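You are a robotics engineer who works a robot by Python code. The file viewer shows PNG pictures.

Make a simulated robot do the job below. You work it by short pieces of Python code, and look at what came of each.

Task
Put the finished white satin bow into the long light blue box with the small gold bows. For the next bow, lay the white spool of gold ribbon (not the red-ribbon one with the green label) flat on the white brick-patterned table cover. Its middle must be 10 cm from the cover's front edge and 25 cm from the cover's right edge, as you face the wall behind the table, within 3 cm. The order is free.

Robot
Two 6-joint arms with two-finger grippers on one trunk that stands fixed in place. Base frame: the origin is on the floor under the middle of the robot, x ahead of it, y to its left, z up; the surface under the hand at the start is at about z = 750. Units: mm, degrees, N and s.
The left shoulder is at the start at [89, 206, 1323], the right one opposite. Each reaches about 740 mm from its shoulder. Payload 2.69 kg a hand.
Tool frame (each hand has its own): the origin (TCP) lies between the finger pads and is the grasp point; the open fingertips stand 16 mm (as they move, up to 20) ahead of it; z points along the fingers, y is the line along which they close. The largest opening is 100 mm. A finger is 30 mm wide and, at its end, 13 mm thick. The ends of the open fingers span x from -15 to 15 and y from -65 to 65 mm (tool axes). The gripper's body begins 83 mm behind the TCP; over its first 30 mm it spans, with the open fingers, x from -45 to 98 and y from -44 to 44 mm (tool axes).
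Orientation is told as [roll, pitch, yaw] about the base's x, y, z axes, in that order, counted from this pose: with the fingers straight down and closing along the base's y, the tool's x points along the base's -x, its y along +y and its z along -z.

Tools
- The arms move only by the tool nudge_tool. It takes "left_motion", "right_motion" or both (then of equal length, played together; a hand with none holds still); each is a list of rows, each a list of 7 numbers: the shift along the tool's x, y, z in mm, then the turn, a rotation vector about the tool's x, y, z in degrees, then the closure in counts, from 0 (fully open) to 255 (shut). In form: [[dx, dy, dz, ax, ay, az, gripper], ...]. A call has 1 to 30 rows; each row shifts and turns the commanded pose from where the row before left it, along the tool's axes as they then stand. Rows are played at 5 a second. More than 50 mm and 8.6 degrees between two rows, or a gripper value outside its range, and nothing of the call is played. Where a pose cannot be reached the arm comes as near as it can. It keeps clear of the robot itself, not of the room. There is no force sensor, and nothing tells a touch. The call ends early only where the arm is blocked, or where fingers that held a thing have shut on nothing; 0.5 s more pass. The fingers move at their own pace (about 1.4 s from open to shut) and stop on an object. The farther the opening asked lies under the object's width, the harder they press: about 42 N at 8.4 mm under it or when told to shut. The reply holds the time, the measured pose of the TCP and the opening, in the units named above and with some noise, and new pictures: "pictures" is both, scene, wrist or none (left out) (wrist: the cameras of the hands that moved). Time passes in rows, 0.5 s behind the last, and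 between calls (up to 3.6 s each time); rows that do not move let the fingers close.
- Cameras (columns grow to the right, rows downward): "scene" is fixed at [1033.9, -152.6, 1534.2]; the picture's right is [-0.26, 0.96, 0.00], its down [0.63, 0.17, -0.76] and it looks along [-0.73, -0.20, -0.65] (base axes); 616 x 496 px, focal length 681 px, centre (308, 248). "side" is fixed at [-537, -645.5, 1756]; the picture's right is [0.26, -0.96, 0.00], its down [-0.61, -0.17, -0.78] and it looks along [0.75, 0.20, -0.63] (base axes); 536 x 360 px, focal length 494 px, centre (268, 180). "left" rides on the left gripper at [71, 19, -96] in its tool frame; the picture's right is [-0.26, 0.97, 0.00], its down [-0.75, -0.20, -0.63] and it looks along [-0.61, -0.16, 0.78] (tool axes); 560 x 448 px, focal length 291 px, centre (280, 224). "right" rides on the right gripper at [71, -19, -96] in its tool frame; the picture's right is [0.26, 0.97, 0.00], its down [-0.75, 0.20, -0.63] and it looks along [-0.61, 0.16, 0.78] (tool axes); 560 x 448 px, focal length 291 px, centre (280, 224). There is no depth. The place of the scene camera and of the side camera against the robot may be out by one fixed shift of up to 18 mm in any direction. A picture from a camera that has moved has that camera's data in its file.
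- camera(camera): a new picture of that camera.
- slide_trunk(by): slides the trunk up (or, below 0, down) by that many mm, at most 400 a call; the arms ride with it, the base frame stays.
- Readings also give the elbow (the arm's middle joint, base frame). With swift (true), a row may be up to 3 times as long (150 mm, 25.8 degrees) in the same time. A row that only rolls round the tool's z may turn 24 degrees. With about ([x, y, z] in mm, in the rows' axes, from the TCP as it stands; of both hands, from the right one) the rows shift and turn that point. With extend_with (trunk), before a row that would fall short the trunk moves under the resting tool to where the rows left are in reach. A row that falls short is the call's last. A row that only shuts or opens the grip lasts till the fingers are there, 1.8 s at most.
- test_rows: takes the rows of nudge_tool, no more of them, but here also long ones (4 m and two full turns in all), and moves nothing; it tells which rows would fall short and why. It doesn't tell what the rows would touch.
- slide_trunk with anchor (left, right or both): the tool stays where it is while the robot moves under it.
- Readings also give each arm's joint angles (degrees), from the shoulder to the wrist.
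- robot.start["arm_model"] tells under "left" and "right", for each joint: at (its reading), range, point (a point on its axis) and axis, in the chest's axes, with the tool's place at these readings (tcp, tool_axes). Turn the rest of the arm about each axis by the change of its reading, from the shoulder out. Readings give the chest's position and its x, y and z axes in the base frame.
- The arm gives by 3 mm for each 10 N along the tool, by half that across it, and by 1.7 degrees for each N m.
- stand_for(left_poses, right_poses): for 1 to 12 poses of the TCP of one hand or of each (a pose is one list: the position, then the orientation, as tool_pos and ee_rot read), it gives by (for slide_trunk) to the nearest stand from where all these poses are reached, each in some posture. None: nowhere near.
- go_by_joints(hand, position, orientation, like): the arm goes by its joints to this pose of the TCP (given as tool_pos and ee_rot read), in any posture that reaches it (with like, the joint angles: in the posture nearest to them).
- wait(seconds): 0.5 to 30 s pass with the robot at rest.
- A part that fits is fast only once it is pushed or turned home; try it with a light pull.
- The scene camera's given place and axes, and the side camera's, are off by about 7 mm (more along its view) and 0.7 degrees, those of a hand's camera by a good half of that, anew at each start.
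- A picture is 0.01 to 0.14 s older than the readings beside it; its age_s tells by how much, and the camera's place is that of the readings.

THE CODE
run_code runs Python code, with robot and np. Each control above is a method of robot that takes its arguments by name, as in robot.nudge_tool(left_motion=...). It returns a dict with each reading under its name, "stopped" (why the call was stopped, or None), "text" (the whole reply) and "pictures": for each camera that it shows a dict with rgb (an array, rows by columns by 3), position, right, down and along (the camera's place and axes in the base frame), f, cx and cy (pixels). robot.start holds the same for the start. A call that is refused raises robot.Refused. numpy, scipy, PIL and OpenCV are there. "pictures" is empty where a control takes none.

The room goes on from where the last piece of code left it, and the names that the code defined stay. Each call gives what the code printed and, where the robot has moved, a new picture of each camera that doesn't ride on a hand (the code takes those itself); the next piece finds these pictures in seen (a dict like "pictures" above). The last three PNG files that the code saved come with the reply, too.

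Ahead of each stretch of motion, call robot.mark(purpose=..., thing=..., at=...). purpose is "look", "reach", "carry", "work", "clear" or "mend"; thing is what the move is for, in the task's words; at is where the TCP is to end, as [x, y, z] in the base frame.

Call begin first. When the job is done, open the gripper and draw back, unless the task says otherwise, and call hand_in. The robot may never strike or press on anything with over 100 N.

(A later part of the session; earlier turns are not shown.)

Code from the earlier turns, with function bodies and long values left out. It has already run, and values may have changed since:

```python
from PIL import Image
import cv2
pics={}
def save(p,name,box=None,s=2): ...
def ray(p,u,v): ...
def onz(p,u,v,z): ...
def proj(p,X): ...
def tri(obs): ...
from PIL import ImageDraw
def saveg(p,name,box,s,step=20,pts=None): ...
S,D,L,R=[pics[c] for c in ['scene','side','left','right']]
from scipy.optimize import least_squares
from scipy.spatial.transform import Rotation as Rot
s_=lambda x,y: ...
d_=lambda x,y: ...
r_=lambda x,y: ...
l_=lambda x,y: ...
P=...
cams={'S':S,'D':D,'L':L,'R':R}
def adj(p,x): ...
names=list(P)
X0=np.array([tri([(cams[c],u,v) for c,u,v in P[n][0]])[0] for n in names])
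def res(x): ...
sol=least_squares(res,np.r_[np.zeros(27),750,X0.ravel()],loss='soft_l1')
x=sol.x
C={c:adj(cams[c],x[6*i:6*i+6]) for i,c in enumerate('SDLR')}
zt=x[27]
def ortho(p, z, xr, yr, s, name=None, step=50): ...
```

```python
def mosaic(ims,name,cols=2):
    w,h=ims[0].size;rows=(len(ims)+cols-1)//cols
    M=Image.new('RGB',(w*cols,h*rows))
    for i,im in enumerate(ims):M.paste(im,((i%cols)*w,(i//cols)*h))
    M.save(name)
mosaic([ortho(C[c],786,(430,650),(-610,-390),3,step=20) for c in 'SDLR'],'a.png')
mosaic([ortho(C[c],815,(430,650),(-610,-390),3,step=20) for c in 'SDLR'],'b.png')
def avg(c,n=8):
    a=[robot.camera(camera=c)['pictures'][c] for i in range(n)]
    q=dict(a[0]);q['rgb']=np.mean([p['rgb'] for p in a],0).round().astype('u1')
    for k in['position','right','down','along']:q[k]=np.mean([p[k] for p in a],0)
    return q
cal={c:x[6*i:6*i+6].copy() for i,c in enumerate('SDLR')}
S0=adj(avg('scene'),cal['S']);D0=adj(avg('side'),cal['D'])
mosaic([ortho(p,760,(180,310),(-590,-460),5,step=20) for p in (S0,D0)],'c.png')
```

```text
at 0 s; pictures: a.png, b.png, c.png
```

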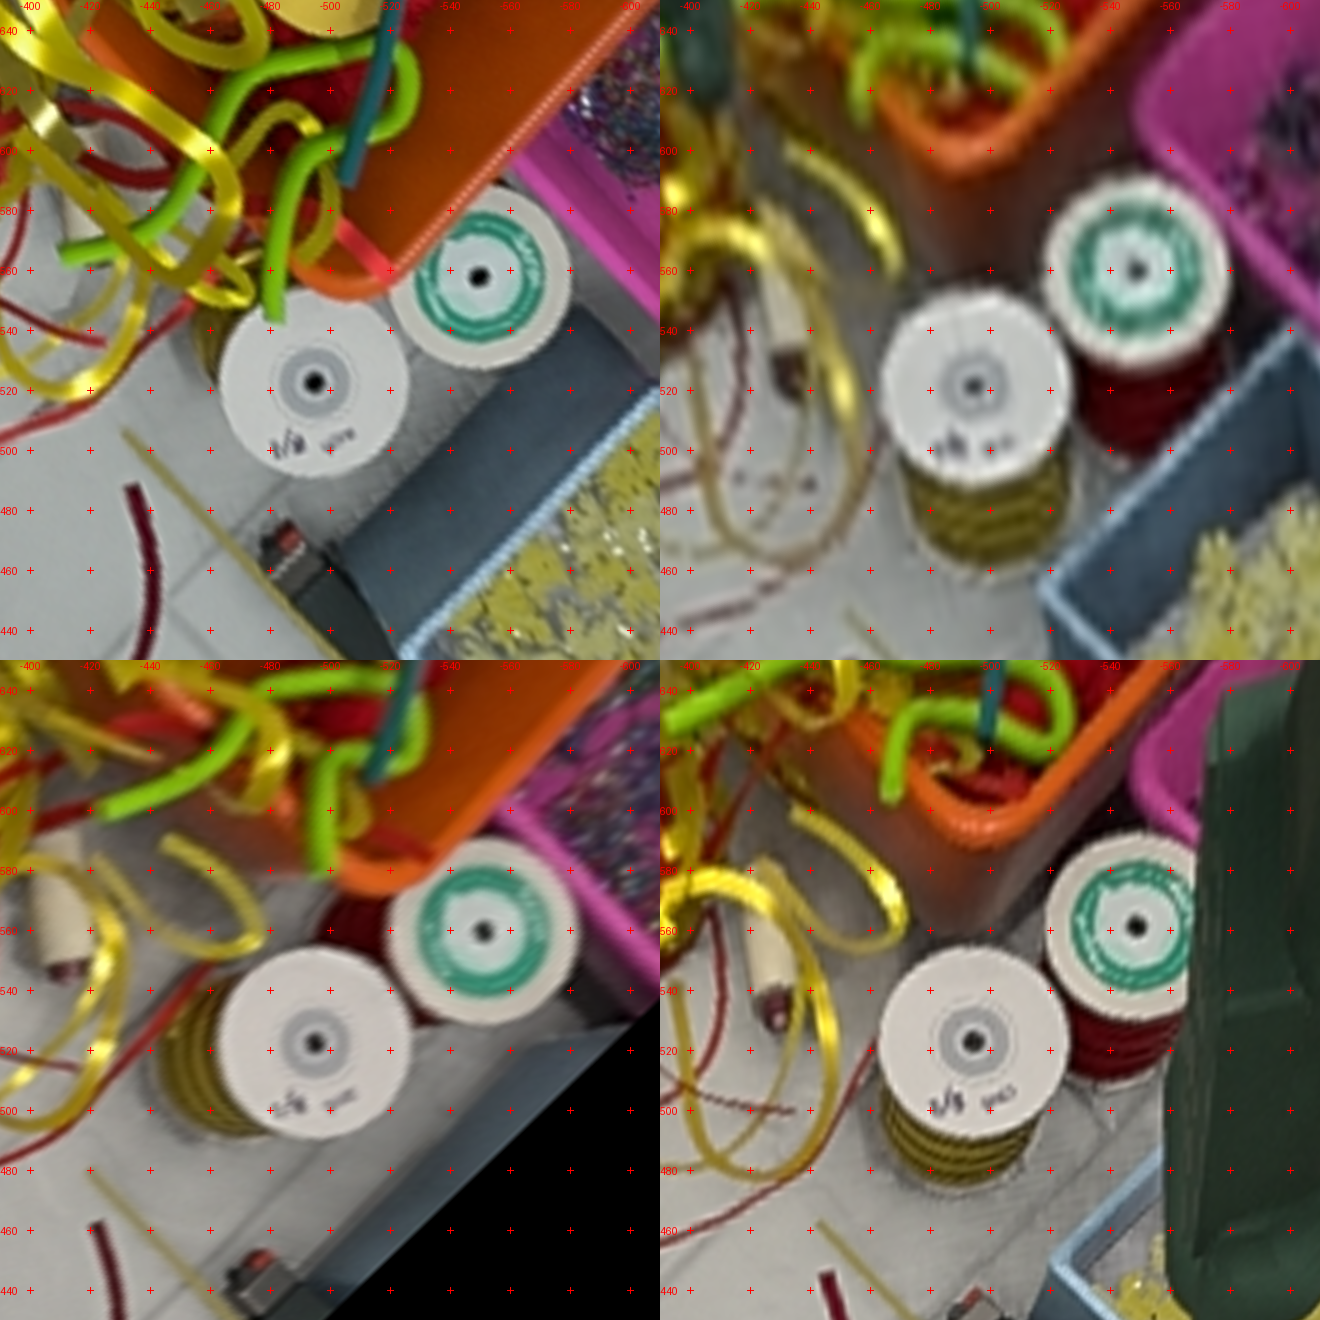

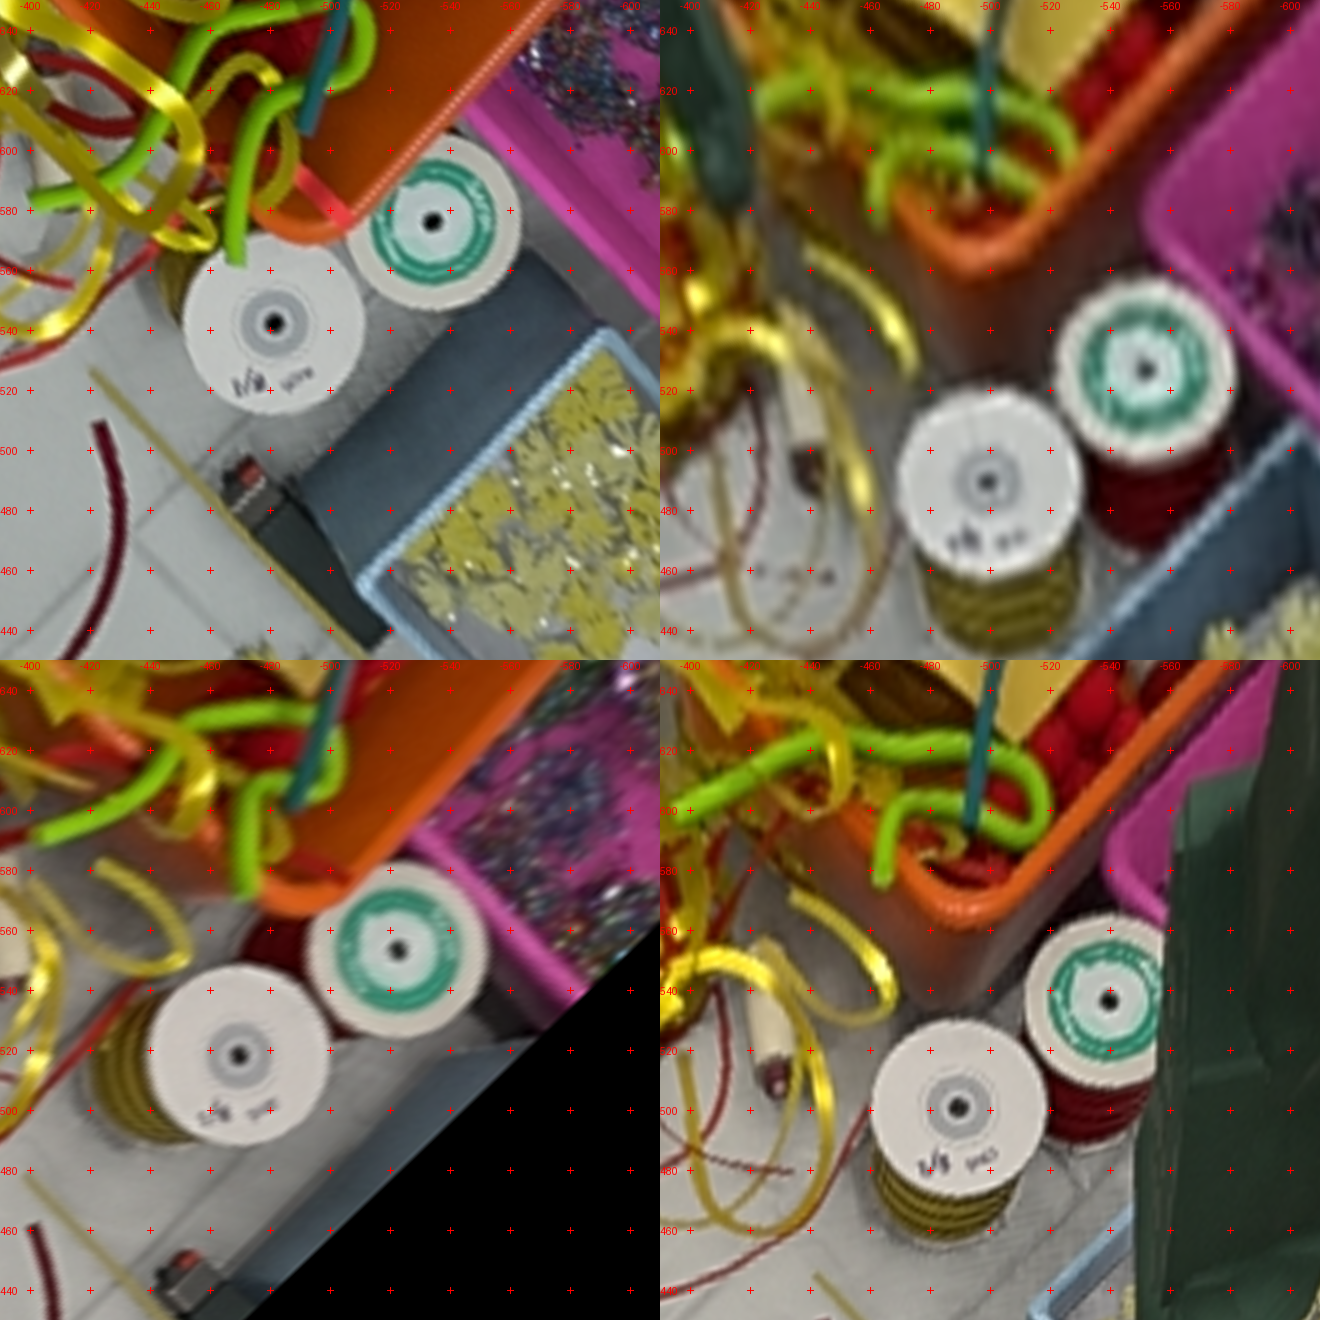

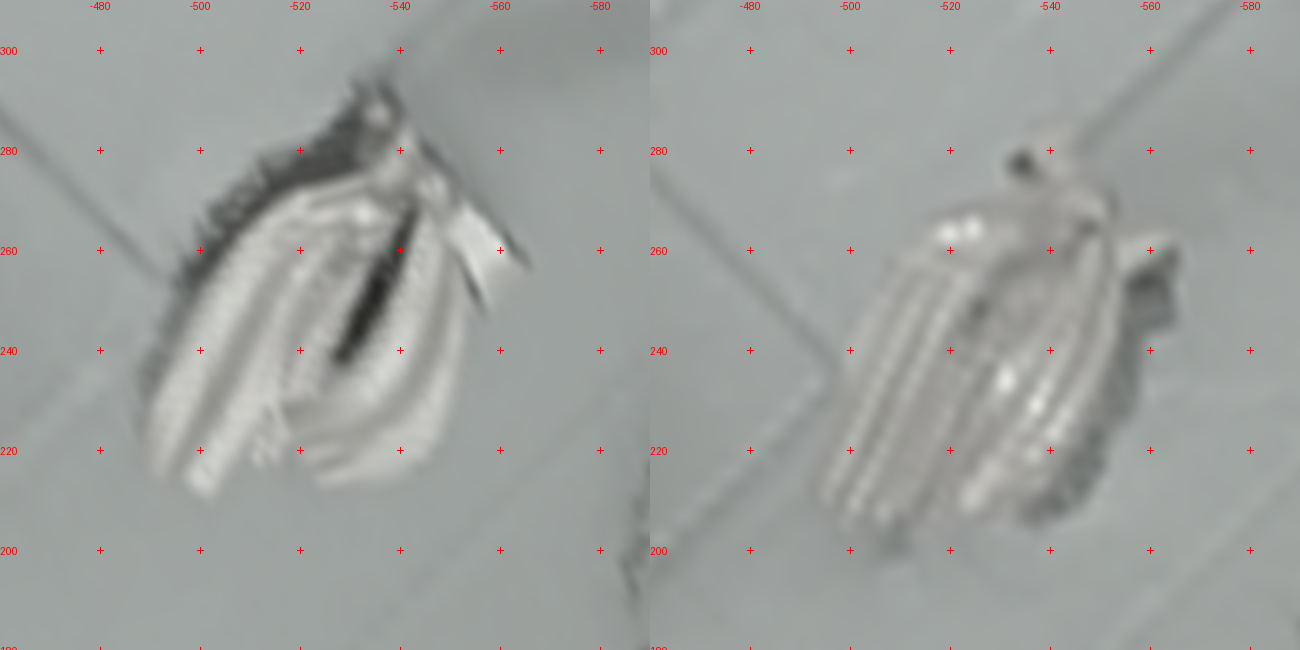

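```python
poses=[[243,-526,860,0,0,-23],[243,-526,771,0,0,-23],[430,-612,880,0,0,-40],[430,-612,785,0,0,-40],[519,-493,860,0,0,-22],[519,-493,775,0,0,-22],[281,-423,775,0,0,-22]]
print(robot.stand_for(right_poses=poses)['text'])
AM=robot.start['arm_model']['right']
def fk(q,m=AM):
    Rm=np.eye(3);t=np.zeros(3);pts=[]
    for i in range(7):
        ax=np.array(m['axis'][i]);p=np.array(m['point'][i]);pts.append(Rm@p+t)
        if not ax.any():continue
        Ri=Rot.from_rotvec(ax/np.linalg.norm(ax)*np.radians(q[i]-m['at'][i])).as_matrix()
        t=t+Rm@(p-Ri@p);Rm=Rm@Ri
    return Rm@np.array(m['tcp'])+t,Rm@np.array(m['tool_axes']).T,np.array(pts)
R0=np.diag([-1.,1,-1])
def RR(rpy):return Rot.from_euler('xyz',rpy,degrees=True).as_matrix()@R0
def ik(pos,Rm,chest,q0):
    idx=[0,1,3,4,5,6];rg=np.array(AM['range'])[idx]
    def f(z):
        q=np.zeros(7);q[idx]=z;p,Q,_=fk(q)
        return np.r_[p+[0.4,-.3,chest]-pos,200*Rot.from_matrix(Q@Rm.T).as_rotvec()]
    s=least_squares(f,np.clip(np.array(q0)[idx],rg[:,0]+.01,rg[:,1]-.01),bounds=(rg[:,0],rg[:,1]));q=np.zeros(7);q[idx]=s.x
    return q,np.linalg.norm(s.fun)
for dz in(-150,-200,-250,-300):
    q=robot.start['right_joint angles'];print(dz)
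    for p in poses:
        q,e=ik(p[:3],RR(p[3:]),1304.6+dz,q);print('  ',p,q,round(e,1),fk(q)[2][3]+[0,0,1304.6+dz])
```

```text
by: None
-150
   [243, -526, 860, 0, 0, -23] [-48.1 112.9   0.  112.4  97.3 -39.3  36.1] 11.9 [  95.4 -483.9 1244.1]
   [243, -526, 771, 0, 0, -23] [-24.9  68.8   0.  106.7  64.6 -72.7  31.7] 0.0 [  11.6 -478.1 1057.1]
   [430, -612, 880, 0, 0, -40] [ 52.9  55.    0.   20.8  35.9 -90.7   3.5] 0.7 [ 282.9 -412.  1103.9]
   [430, -612, 785, 0, 0, -40] [ 43.6  49.1   0.   20.6  38.2 -77.    4.7] 16.2 [ 271.2 -402.4 1054. ]
   [519, -493, 860, 0, 0, -22] [ 52.7  39.8   0.   36.6  29.9 -96.6   5.2] 0.0 [ 312.7 -356.5 1061.7]
   [519, -493, 775, 0, 0, -22] [ 53.1  35.    0.   18.2  27.4 -76.6   0.3] 11.6 [ 320.5 -335.7 1051.9]
   [281, -423, 775, 0, 0, -22] [ 46.9  41.2   0.    2.   40.3 -90.3 -18.1] 133.4 [ 294.3 -368.9 1042.6]
-200
   [243, -526, 860, 0, 0, -23] [-40.  116.8   0.  106.4 112.4 -51.6  26.2] 36.3 [ 109.4 -476.  1210.9]
   [243, -526, 771, 0, 0, -23] [-35.3  89.    0.  113.2  77.7 -58.6  38.7] 0.0 [  29.6 -498.3 1103.7]
   [430, -612, 880, 0, 0, -40] [  50.1   58.8    0.    35.3   40.  -102.1    9.1] 0.0 [ 266.9 -427.1 1056.2]
   [430, -612, 785, 0, 0, -40] [ 48.3  52.3   0.   20.8  37.3 -84.5   4.1] 6.5 [ 277.9 -408.3 1029.8]
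   [519, -493, 860, 0, 0, -22] [  53.5   42.7    0.    45.4   32.2 -106.     8.1] 0.0 [ 310.1 -367.2 1022.4]
   [519, -493, 775, 0, 0, -22] [ 57.9  37.5   0.   18.4  27.1 -84.1  -0.2] 1.0 [ 329.  -340.1 1027.9]
   [281, -423, 775, 0, 0, -22] [ 51.8  45.    0.    2.   38.7 -99.  -18.2] 148.1 [ 301.8 -378.  1021.8]
-250
   [243, -526, 860, 0, 0, -23] [-30.1 117.6   0.  100.8 118.6 -66.8  22.4] 53.6 [ 110.  -472.3 1170.5]
   [243, -526, 771, 0, 0, -23] [-46.4 114.1   0.  111.2 101.4 -41.6  33.5] 17.9 [  99.9 -481.9 1148.4]
   [430, -612, 880, 0, 0, -40] [-58.2 147.    0.   68.4 164.  -45.8   7.4] 56.0 [ 224.6 -398.6 1199.1]
   [430, -612, 785, 0, 0, -40] [-64.5 147.    0.   80.6 164.  -25.4   8.4] 86.7 [ 230.7 -403.8 1182.3]
   [519, -493, 860, 0, 0, -22] [-65.3 147.    0.   65.7   4.2  45.4 154.1] 64.9 [ 231.3 -404.4 1180.2]
   [519, -493, 775, 0, 0, -22] [-66.  147.    0.   81.1   6.4  25.7 150.9] 93.9 [ 231.8 -405.  1178.4]
   [281, -423, 775, 0, 0, -22] [-63.6 131.4   0.  100.5 -31.6  26.3 172. ] 30.0 [ 170.5 -451.3 1168.9]
-300
   [243, -526, 860, 0, 0, -23] [-19.2 117.4   0.   95.6 120.9 -81.7  21.4] 64.0 [ 106.3 -470.4 1126.9]
   [243, -526, 771, 0, 0, -23] [-37.9 117.1   0.  105.1 114.3 -54.8  25. ] 40.7 [ 110.3 -474.9 1113.5]
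   [430, -612, 880, 0, 0, -40] [-54.9 147.    0.   61.3 164.  -56.4   6.5] 48.1 [ 220.7 -396.  1157.4]
   [430, -612, 785, 0, 0, -40] [-61.2 147.    0.   74.5 164.  -35.9   8. ] 67.9 [ 227.7 -401.  1141.2]
   [519, -493, 860, 0, 0, -22] [-36.3 147.    0.  102.8 129.7 -24.8  31.5] 103.7 [ 189.8 -382.9 1199.7]
   [519, -493, 775, 0, 0, -22] [-66.  147.    0.   72.1   5.4  37.  152.5] 73.6 [ 231.8 -405.  1128.4]
   [281, -423, 775, 0, 0, -22] [-53.2 127.3   0.   94.4 -35.8  44.5 172. ] 51.8 [ 150.  -456.8 1127.3]
at 0 s; pictures: scene, side
```

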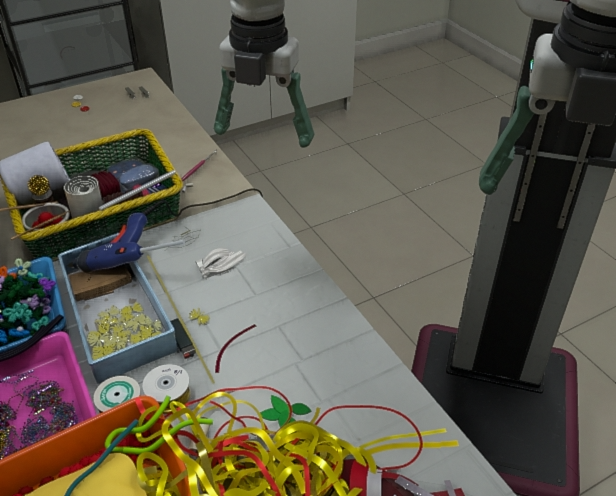

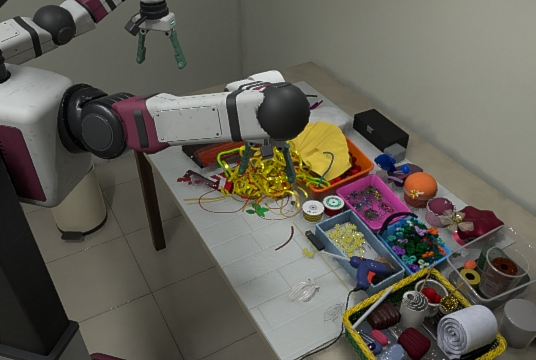

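```python
from scipy.interpolate import PchipInterpolator, CubicSpline
def dense(w,step=15):
    w=np.array(w,float);out=[]
    for a,b in zip(w[:-1],w[1:]):
        n=max(1,int(np.linalg.norm(b[:3]-a[:3])/step))
        out+=[a+(b-a)*k/n for k in range(1,n+1)]
    return out
for tilt in(-10,-15):
  for dz in(-60,-90,-120,-150):
    w=[[303,-412,1071+dz,0,0,0],[233,-520,850,0,tilt,-23],[243,-526,771,0,tilt,-23],[235,-515,850,0,tilt,-23],[300,-505,890,0,tilt,-28],[415,-597,865,0,tilt,-40],[430,-612,780,0,tilt,-40],[415,-597,865,0,tilt,-40],[500,-485,865,0,tilt,-22],[519,-493,775,0,tilt,-22],[500,-485,850,0,tilt,-22],[290,-425,820,0,tilt,-22],[281,-423,775,0,tilt,-22],[265,-417,880,0,tilt,-22]]
    q=robot.start['right_joint angles'];Q=[];E=[]
    W=dense(w)
    for p in W:
        q,e=ik(p[:3],RR(p[3:]),1304.6+dz,q);Q.append(q);E.append(e)
    Q=np.array(Q);dq=np.abs(np.diff(Q,axis=0)).max(1)
    print(tilt,dz,'err',round(max(E),1),W[int(np.argmax(E))][:3],'maxdq',dq.max().round(1),W[dq.argmax()][:3],Q.min(0),Q.max(0))
mosaic([ortho(p,z,(230,560),(-790,-480),2,step=20) for z in(757,799) for p in (S0,C['R'])],'a.png')
```

```text
-10 -60 err 22.7 [ 430. -612.  780.] maxdq 20.9 [ 511.4 -489.8  805. ] [-40.8  30.    0.   17.7  25.  -89.4   0.2] [ 46.2 109.4   0.  133.7  85.8 -46.5  49.1]
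-10 -90 err 11.6 [ 430. -612.  780.] maxdq 18.4 [ 427. -609.  797.] [-49.6  31.7   0.   17.9  28.2 -93.7   0.4] [ 46.4 109.5   0.  137.2  86.2 -38.4  55.5]
-10 -120 err 167.9 [ 519. -493.  775.] maxdq 20.4 [ 236.6 -517.2  834.2] [-66.   60.8   0.   97.4  23.6 -62.3  32. ] [-26.  147.    0.  136.8  93.1   6.  119. ]
-10 -150 err 29.0 [ 240.8 -508.   857.9] maxdq 17.8 [ 269.6 -418.7  850. ] [ -59.    35.7    0.    40.9   29.7 -101.1    8.9] [ 38.4 109.8   0.  142.7  87.  -27.4  79. ]
-15 -60 err 12.7 [ 430. -612.  780.] maxdq 19.9 [ 424. -606.  814.] [-46.5  28.4   0.   17.7  21.2 -84.6   0.6] [ 42.9 109.2   0.  133.8  85.3 -40.9  54.2]
-15 -90 err 10.0 [ 273.8 -457.   926.4] maxdq 22.2 [ 427. -609.  797.] [-54.3  31.7   0.   20.   23.9 -89.    5.2] [ 38.4 109.4   0.  138.8  85.7 -33.1  62.3]
-15 -120 err 19.0 [ 261.  -476.8  890.4] maxdq 27.6 [ 236.6 -517.2  834.2] [-66.   33.7   0.   44.   27.4 -92.9   9.8] [ 33.9 109.4   0.  142.4  85.8 -20.6  84.5]
-15 -150 err 33.6 [ 248.6 -496.   865.8] maxdq 22.7 [ 237.  -522.4  818.4] [-66.   35.9   0.   54.2  29.4 -97.2  12.7] [ 32.2 109.6   0.  144.   86.3 -20.7  85.3]
at 0 s; pictures: a.png
```

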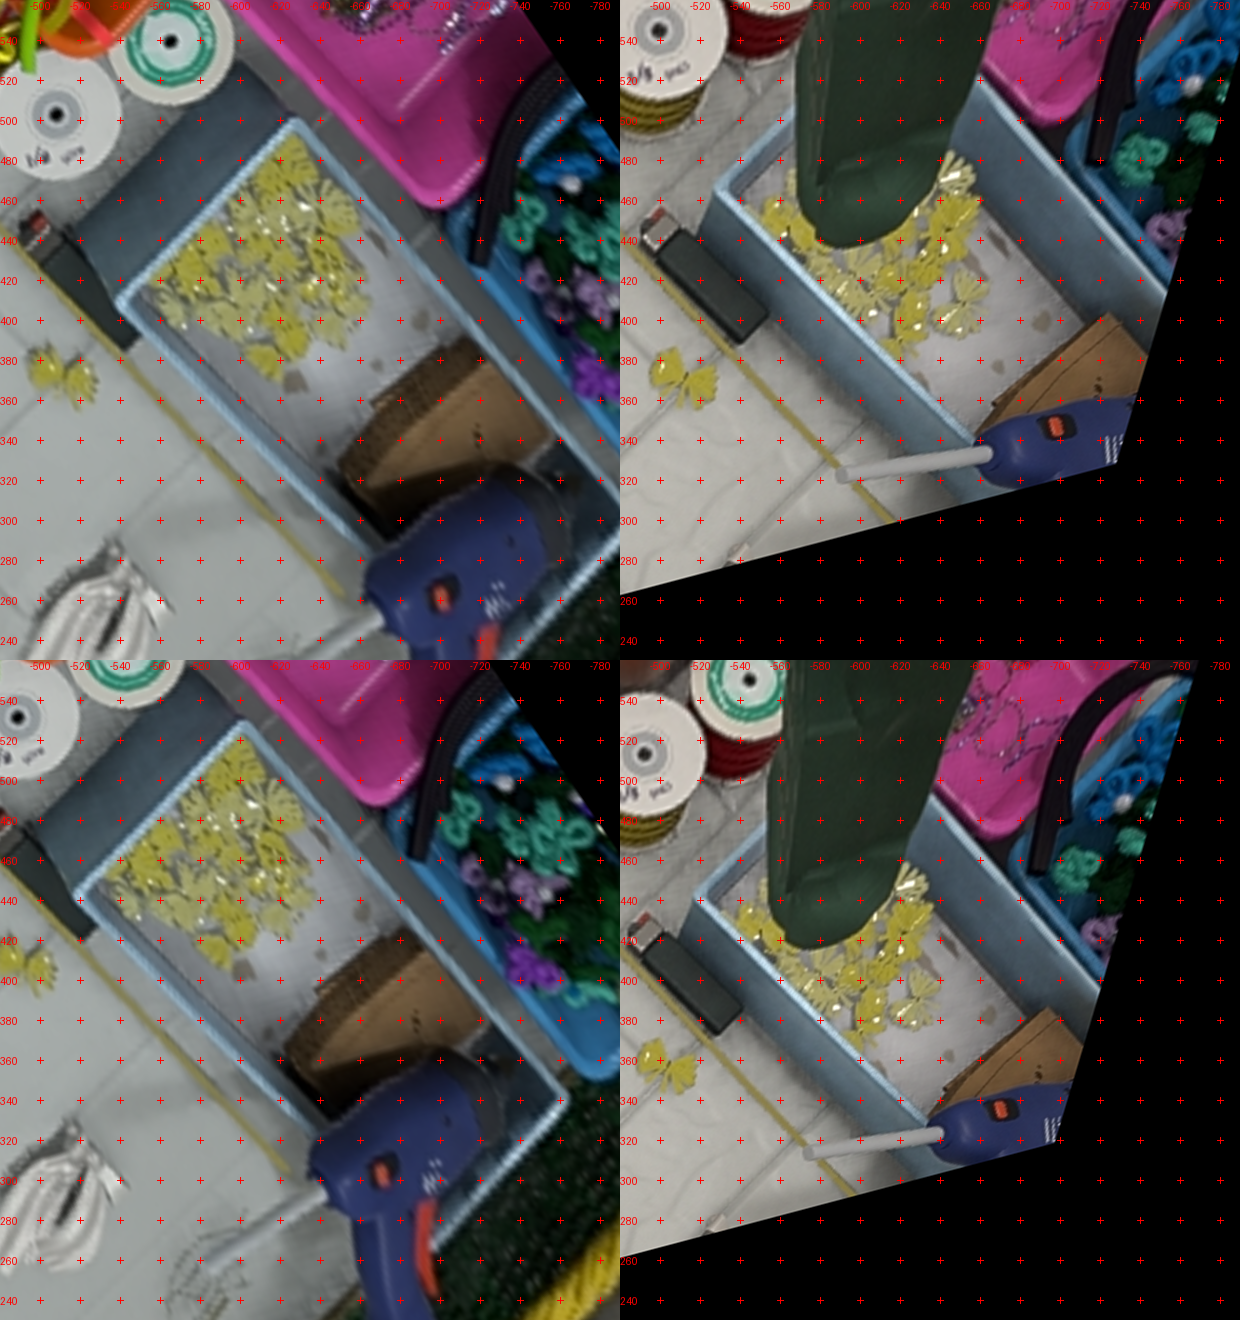

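```python
def chk(w,q=None,show=True):
    q=robot.start['right_joint angles'] if q is None else q
    for a,b in zip(w[:-1],w[1:]):
        m=0;em=0
        for p in dense([a,b],10):
            q2,e=ik(p[:3],RR(p[3:6]),1304.6+p[6],q);m=max(m,np.abs(q2-q).max());em=max(em,e);q=q2
        print(b,q,'dq',round(m,1),'e',round(em,1))
t=-10
w=[[303,-412,1071,0,0,0,0],[303,-412,1001,0,0,0,-70],[236,-523,850,0,-6,-23,-70],[243,-526,771,0,-6,-23,-70],[235,-518,845,0,-6,-23,-70],[310,-510,885,0,-8,-28,-70],[440,-604,865,0,-12,-42,-70],[440,-604,780,0,-12,-42,-155],[427,-592,860,0,-12,-42,-155],[504,-487,860,0,t,-22,-155],[519,-493,775,0,t,-22,-155],[505,-485,835,0,t,-22,-155],[400,-445,830,0,t,-22,-155],[285,-425,800,0,t,-35,-155],[281,-423,775,0,t,-35,-155],[281,-423,895,0,t,-35,-35]]
chk(w)
```

```text
[303, -412, 1001, 0, 0, 0, -70] [-18.7 104.5   0.  134.6  87.8 -66.7  41.8] dq 1.1 e 0.0
[236, -523, 850, 0, -6, -23, -70] [-32.6  70.5   0.  111.6  59.2 -62.3  36.5] dq 8.5 e 1.6
[243, -526, 771, 0, -6, -23, -70] [-20.4  49.9   0.   94.7  47.6 -68.   21.3] dq 3.9 e 0.0
[235, -518, 845, 0, -6, -23, -70] [-32.1  68.4   0.  112.   57.5 -63.6  36.5] dq 3.4 e 0.0
[310, -510, 885, 0, -8, -28, -70] [-16.4  66.9   0.  111.1  58.2 -77.3  43.6] dq 2.2 e 0.0
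[440, -604, 865, 0, -12, -42, -70] [ 28.5  49.    0.   48.   39.8 -76.8  20.2] dq 7.3 e 0.0
[440, -604, 780, 0, -12, -42, -155] [ 28.5  49.    0.   48.   39.8 -76.8  20.2] dq 0 e 0.0
[427, -592, 860, 0, -12, -42, -155] [ 20.   59.2   0.   74.   49.9 -90.7  33.4] dq 4.7 e 0.0
[504, -487, 860, 0, -10, -22, -155] [  33.5   43.4    0.    73.2   37.4 -100.2   19.3] dq 1.3 e 0.0
[519, -493, 775, 0, -10, -22, -155] [ 38.1  36.1   0.   47.8  29.9 -81.5   9.4] dq 4.5 e 0.0
[505, -485, 835, 0, -10, -22, -155] [ 32.7  41.1   0.   70.1  35.1 -96.5  17.9] dq 4.8 e 0.0
[400, -445, 830, 0, -10, -22, -155] [   6.7   48.5    0.   110.1   45.7 -101.5   38.1] dq 4.8 e 0.0
[285, -425, 800, 0, -10, -35, -155] [-19.5  52.6   0.  131.2  41.5 -92.6  60.5] dq 2.2 e 0.0
[281, -423, 775, 0, -10, -35, -155] [-19.3  45.1   0.  127.6  35.5 -93.   54.7] dq 3.9 e 0.0
[281, -423, 895, 0, -10, -35, -35] [-19.3  45.1   0.  127.6  35.5 -93.   54.7] dq 0 e 0.0
at 0 s; pictures: none, as the robot has not moved
```

```python
cmd=np.array([303.0,-412.0,1071.1,0,0,0,0.]) # pos, rpy, grip
def plan(wps,v=180,acc=350,start=None,minrows=2):
    w=np.array([cmd if start is None else start]+[list(p) for p in wps],float)
    seg=np.maximum(np.linalg.norm(np.diff(w[:,:3],axis=0),axis=1),1e-3)
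    s=np.r_[0,np.cumsum(seg)];f=PchipInterpolator(s,w);Lg=s[-1]
    v=min(v,np.sqrt(Lg*acc));ta=v/acc;T=Lg/v+ta;n=max(minrows,int(np.ceil(T/.2)))
    ts=np.arange(n+1)/n*T
    ss=np.where(ts<ta,.5*acc*ts**2,np.where(ts>T-ta,Lg-.5*acc*(T-ts)**2,v*(ts-ta/2)))
    Pp=f(np.clip(ss,0,Lg));rows=[]
    for a,b in zip(Pp[:-1],Pp[1:]):
        Ra,Rb=RR(a[3:6]),RR(b[3:6])
        rows.append([float(z) for z in np.r_[Ra.T@(b[:3]-a[:3]),Rot.from_matrix(Ra.T@Rb).as_rotvec(degrees=True)]]+[int(round(b[6]))])
    return rows,Pp[-1]
def rep(r):
    print('stopped',r['stopped'],'t',r['time_s'],r['right_tool_pos'],r['right_ee_rot'],'w',r['right_width'],'q',r['right_joint angles'],'chest',r['chest position'],'cmd',cmd)
def go(wps,pictures='wrist',**k):
    global cmd,last
    rows,e=plan(wps,**k)
    last=robot.nudge_tool(right_motion=rows,pictures=pictures);cmd=e;rep(last);return last
def trunk(by):
    global cmd,last
    last=robot.slide_trunk(by=by);cmd=cmd+[0,0,by,0,0,0,0];rep(last);return last
# hand camera correction, kept in the camera's own axes
def axes(p):return np.array([p['right'],p['down'],p['along']]).T
calR=np.r_[axes(R).T@cal['R'][:3],axes(R).T@cal['R'][3:]]
def adjR(p):return adj(p,np.r_[axes(p)@calR[:3],axes(p)@calR[3:]])
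robot.mark(purpose='reach',thing='white satin bow',at=[243,-526,772])
trunk(-70)
wp=[[250,-495,930,0,-4,-17,40],[235,-522.5,850,0,-6,-23,56]]
tr=robot.test_rows(right_motion=plan(wp)[0]);print(tr['text'])
```

```text
stopped None t 1.4 [303.8, -411.2, 1000.0] [0.1, 0.0, 0.0] w 100.1 q [-17.8, 103.9, 0.0, 134.6, 88.0, -67.8, 41.8] chest [0.2, 0.2, 1232.9] cmd [ 303.  -412.  1001.1    0.     0.     0.     0. ]
right hand would fall short: row 1, 2, 3, 4 (row 1: the arm can't take that pose from this posture; short by 4.0 mm and 1.0 degrees; another posture of the arm reaches the last pose; with extend_with the robot looks for a place from which the rows are in reach)
at 1 s; pictures: scene, side
```

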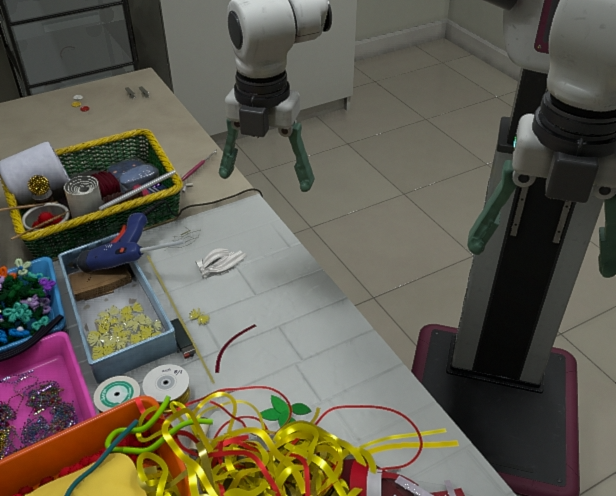

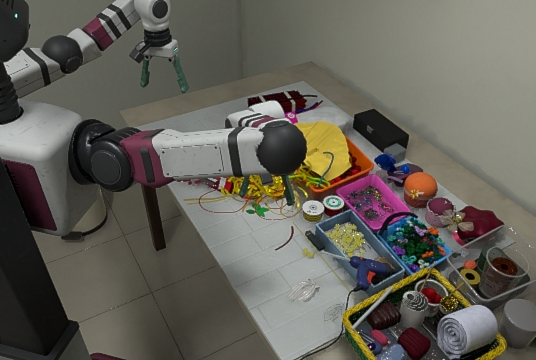

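```python
R1=adjR(avg('right',4))
wp=[[294,-440,935,0,-1,-7,18],[235,-522.5,850,0,-6,-23,56]]
tr=robot.test_rows(right_motion=plan(wp)[0]);print(tr['text'],tr.keys())
if 'would fall short' not in tr['text']:
    go(wp);R2=adjR(avg('right',4));saveg(R2,'a.png',(0,0,560,448),2)
```

```text
every row is in reach dict_keys(['stopped', 'text', 'every row is in reach', 'pictures'])
stopped None t 3.6 [236.6, -521.4, 851.4] [-0.1, -6.0, -23.0] w 77.6 q [-32.9, 70.7, 0.0, 112.5, 58.8, -62.4, 37.3] chest [-0.5, -0.8, 1233.8] cmd [ 235.  -522.5  850.     0.    -6.   -23.    56. ]
at 4 s; pictures: scene, side, a.png
```

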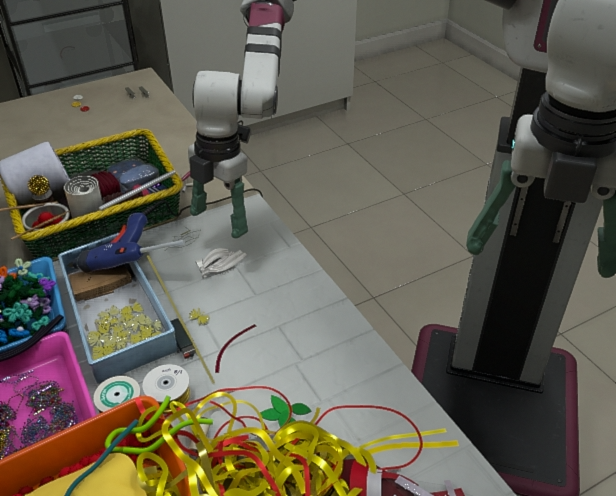

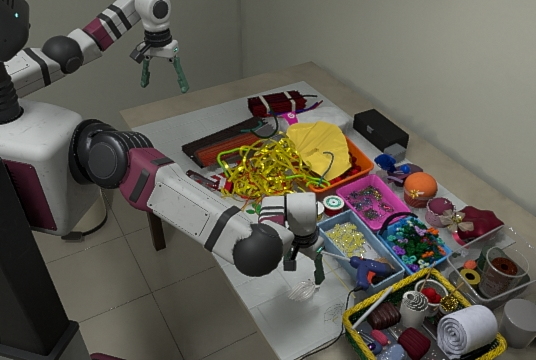

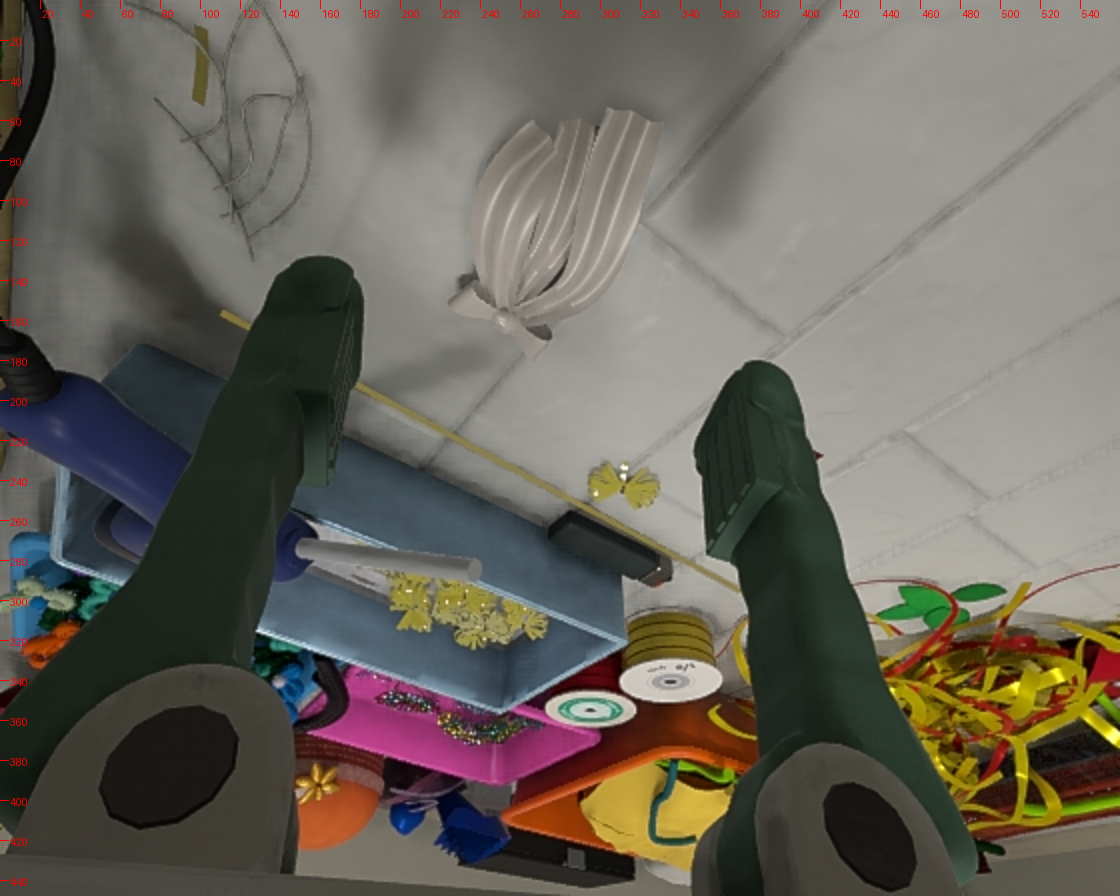

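```python
XP=dict(zip(names,x[28:].reshape(-1,3)))
saveg(R2,'a.png',(160,30,520,380),3.5,pts=XP.values())
saveg(R1,'b.png',(60,30,420,380),3.5,pts=XP.values())
mosaic([ortho(p,z,(180,310),(-590,-460),5,step=20) for z in (751,760) for p in (S0,R2)],'c.png')
```

```text
at 4 s; pictures: a.png, b.png, c.png
```

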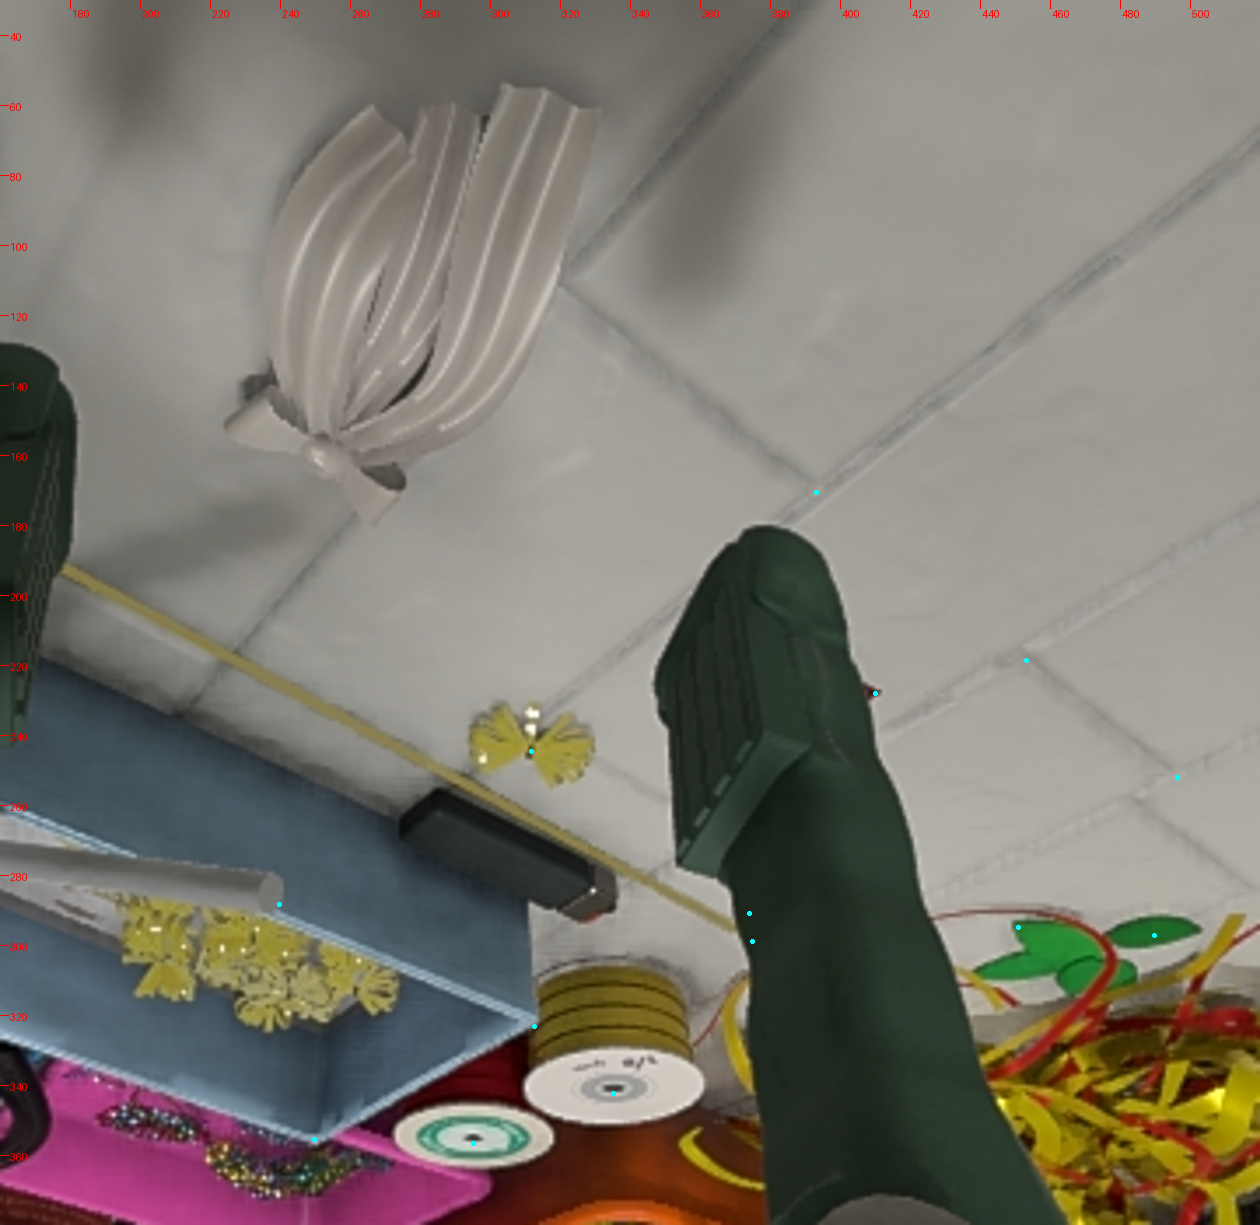

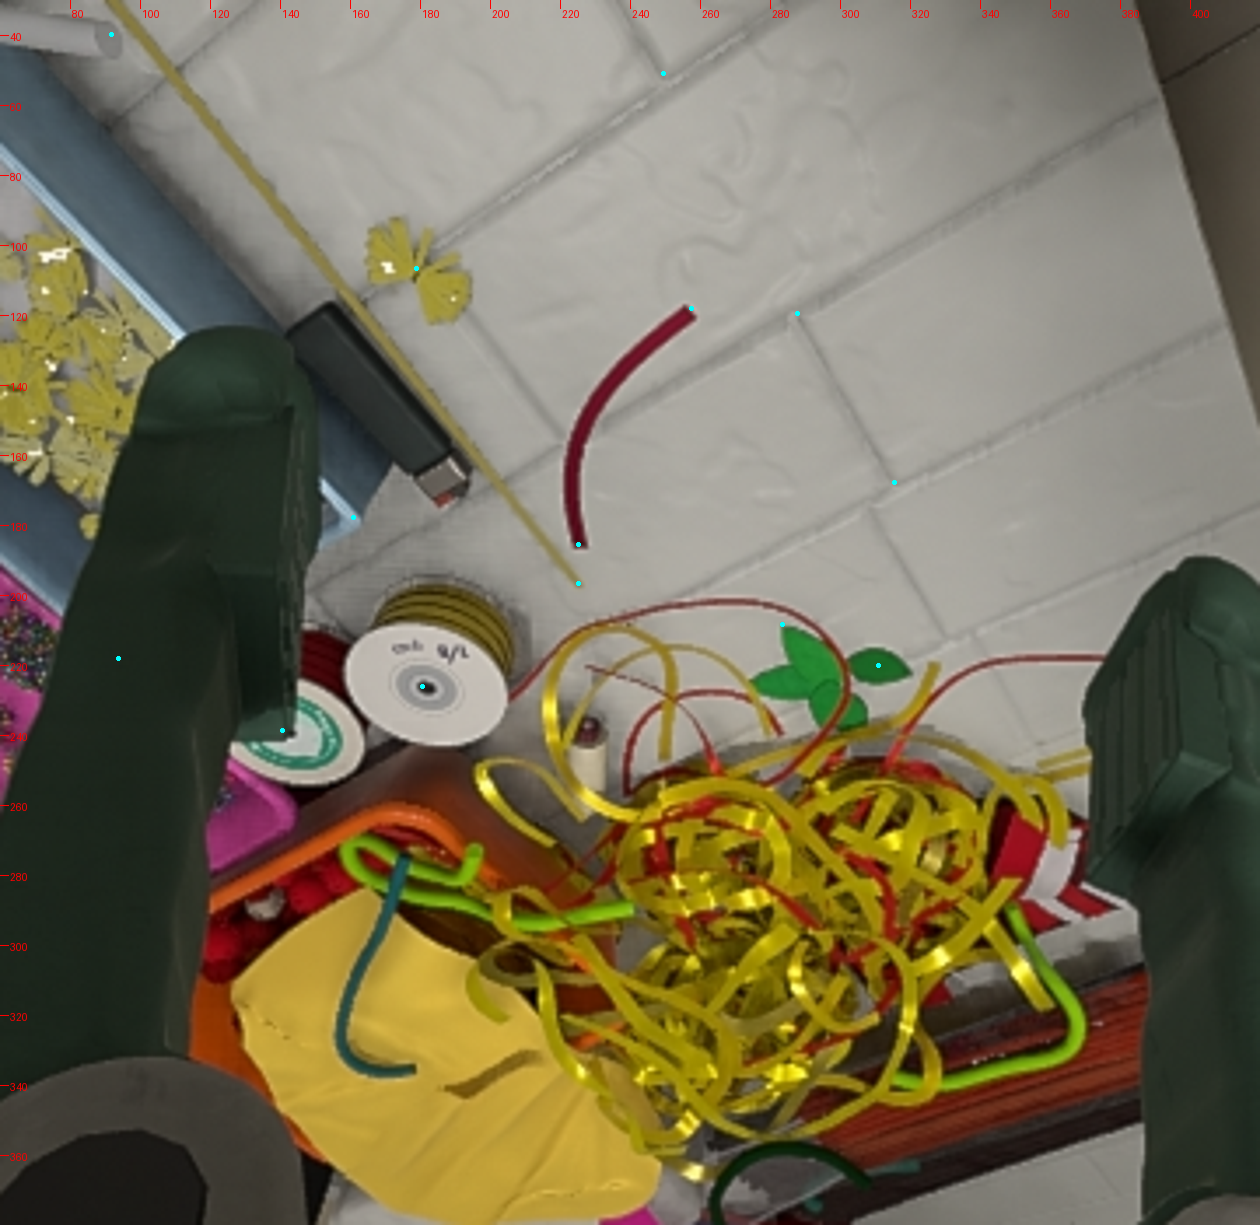

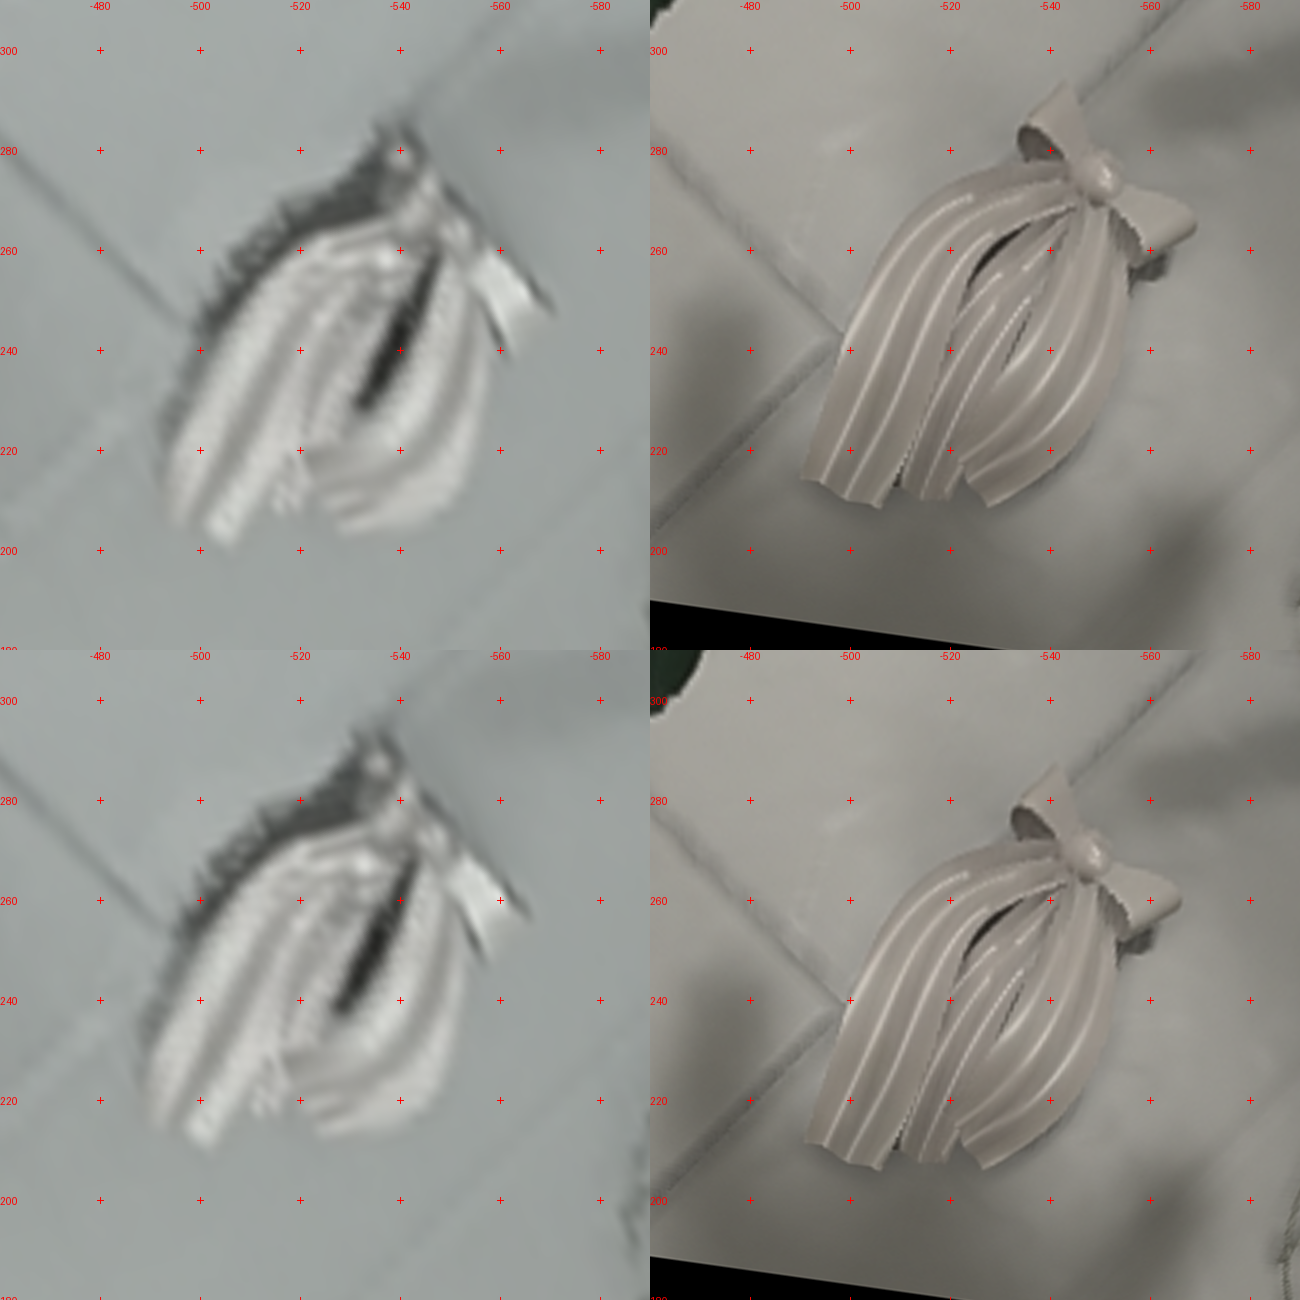

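```python
def unadjR(p):
    q=adj(p,-np.r_[axes(p)@calR[:3],axes(p)@calR[3:]]);return q
cams['R1']=unadjR(R1);cams['R2']=unadjR(R2)
for n,(u,v) in dict(gs=(613,1088),rs=(473,1138),bc=(533,1022),bc2=(314,1138),gb=(531,750),j3=(816,488),j1=(1024,654),j2=(1176,773),lc=(1155,931),lt=(1013,920),glue=(270,893)).items():P[n][0].append(('R2',160+u/3.5,30+v/3.5))
for n,(u,v) in dict(gs=(426,688),r1=(578,548),r2=(692,311),y1=(581,587),lt=(785,626),lc=(880,666),bc=(356,521),gb=(417,271),j1=(794,317),j2=(896,486),j3=(664,78),glue=(109,38)).items():P[n][0].append(('R1',60+u/3.5,30+v/3.5))
def bundle():
    global C,XP,zt,calR,cal
    names=list(P);rk=[c for c in cams if c[0]=='R'];n0=28+6*len(rk)
    X0=np.array([tri([(cams[c],u,v) for c,u,v in P[n][0]])[0] for n in names])
    def mk(x):
        cs={c:adj(cams[c],x[6*i:6*i+6]) for i,c in enumerate('SDL')}
        for i,c in enumerate(rk):
            A=axes(cams[c]);cs[c]=adj(cams[c],np.r_[A@x[18:21],A@x[21:24]]+x[28+6*i:34+6*i])
        return cs
    def res(x):
        cs=mk(x);sh=x[24:27];zt=x[27];X=x[n0:].reshape(-1,3);r=[]
        for n,Xi in zip(names,X):
            for c,u,v in P[n][0]: r+=list((proj(cs[c],Xi)-[u,v])/0.5)
            if P[n][1]: r.append((Xi[2]-zt)/.7)
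        for i,c in enumerate('SDLR'):
            if c in 'SD': r+=list((x[6*i:6*i+3]-sh)/5)+list(x[6*i+3:6*i+6]/0.45)
            else: r+=list(x[6*i:6*i+3]/2.5)+list(x[6*i+3:6*i+6]/0.3)
        for i in range(len(rk)): r+=list(x[28+6*i:31+6*i]/.5)+list(x[31+6*i:34+6*i]/.06)
        r+=list(sh/9);r.append((zt-750)/5)
        return np.array(r)
    sol=least_squares(res,np.r_[np.zeros(27),750,np.zeros(n0-28),X0.ravel()],loss='soft_l1');x=sol.x
    sd=np.sqrt(np.diag(np.linalg.inv(sol.jac.T@sol.jac)))
    print(sol.cost,x[:24].reshape(4,6),x[24:28],sd[27])
    C=mk(x);XP=dict(zip(names,x[n0:].reshape(-1,3)));zt=x[27];calR=x[18:24];cal={c:x[6*i:6*i+6] for i,c in enumerate('SDL')}
    print(XP)
bundle()
S1=adj(avg('scene'),cal['S']);D1=adj(avg('side'),cal['D'])
rd=[robot.camera(camera='side') for i in range(6)];print(rd[0].keys())
tp=np.array(last['right_tool_pos']);Rm=RR(last['right_ee_rot'])
pts=[tp+Rm@[a,b,c] for a in(-15,15) for b in(-39,39) for c in(0,)]+[tp+Rm@[0,b,c] for b in(-43,43) for c in (16,20)]
saveg(S1,'a.png',(170,150,270,280),8,pts=pts);saveg(C['R2'],'b.png',(100,100,440,320),3.5,pts=pts)
```

```text
27.413009876357247 [[ -2.6   1.7  -4.2   0.   -0.2   0.3]
 [-11.1  -0.9   1.5  -0.1   0.1   0. ]
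 [ -2.3  -0.6   0.1   0.2   0.1  -0.2]
 [  2.5   1.3   1.6  -0.4  -0.1   0.1]] [ -5.3   0.3  -1.1 749.7] 2.384809418929257
{'gs': array([ 521.2, -493.8,  783.9]), 'rs': array([ 558. , -547.8,  786. ]), 'r1': array([ 462.5, -445.5,  750.3]), 'r2': array([ 360.1, -421.7,  749.8]), 'y1': array([ 481.4, -442.6,  749.9]), 'lt': array([ 479.2, -357.5,  749.8]), 'lc': array([ 490.1, -311.1,  749.8]), 'bc': array([ 440.2, -517. ,  797.6]), 'bc2': array([ 526.9, -602.1,  796. ]), 'bc3': array([ 339.2, -762.7,  797.3]), 'gb': array([ 369. , -510.9,  754.2]), 'j1': array([ 352.8, -386.8,  749.4]), 'j2': array([ 405.3, -333.3,  749.3]), 'j3': array([ 295.1, -443.8,  749.7]), 'c1': array([806.2, 245.2, 749.9]), 'c2': array([1337.1, -289.3,  749.5]), 'ye1': array([ 471.1, -114.9,  749.2]), 'ye2': array([487.2, -97.5, 750.3]), 'glue': array([ 301.8, -554.6,  840.7])}
dict_keys(['stopped', 'text', 'taken', 'pictures'])
at 4 s; pictures: a.png, b.png
```

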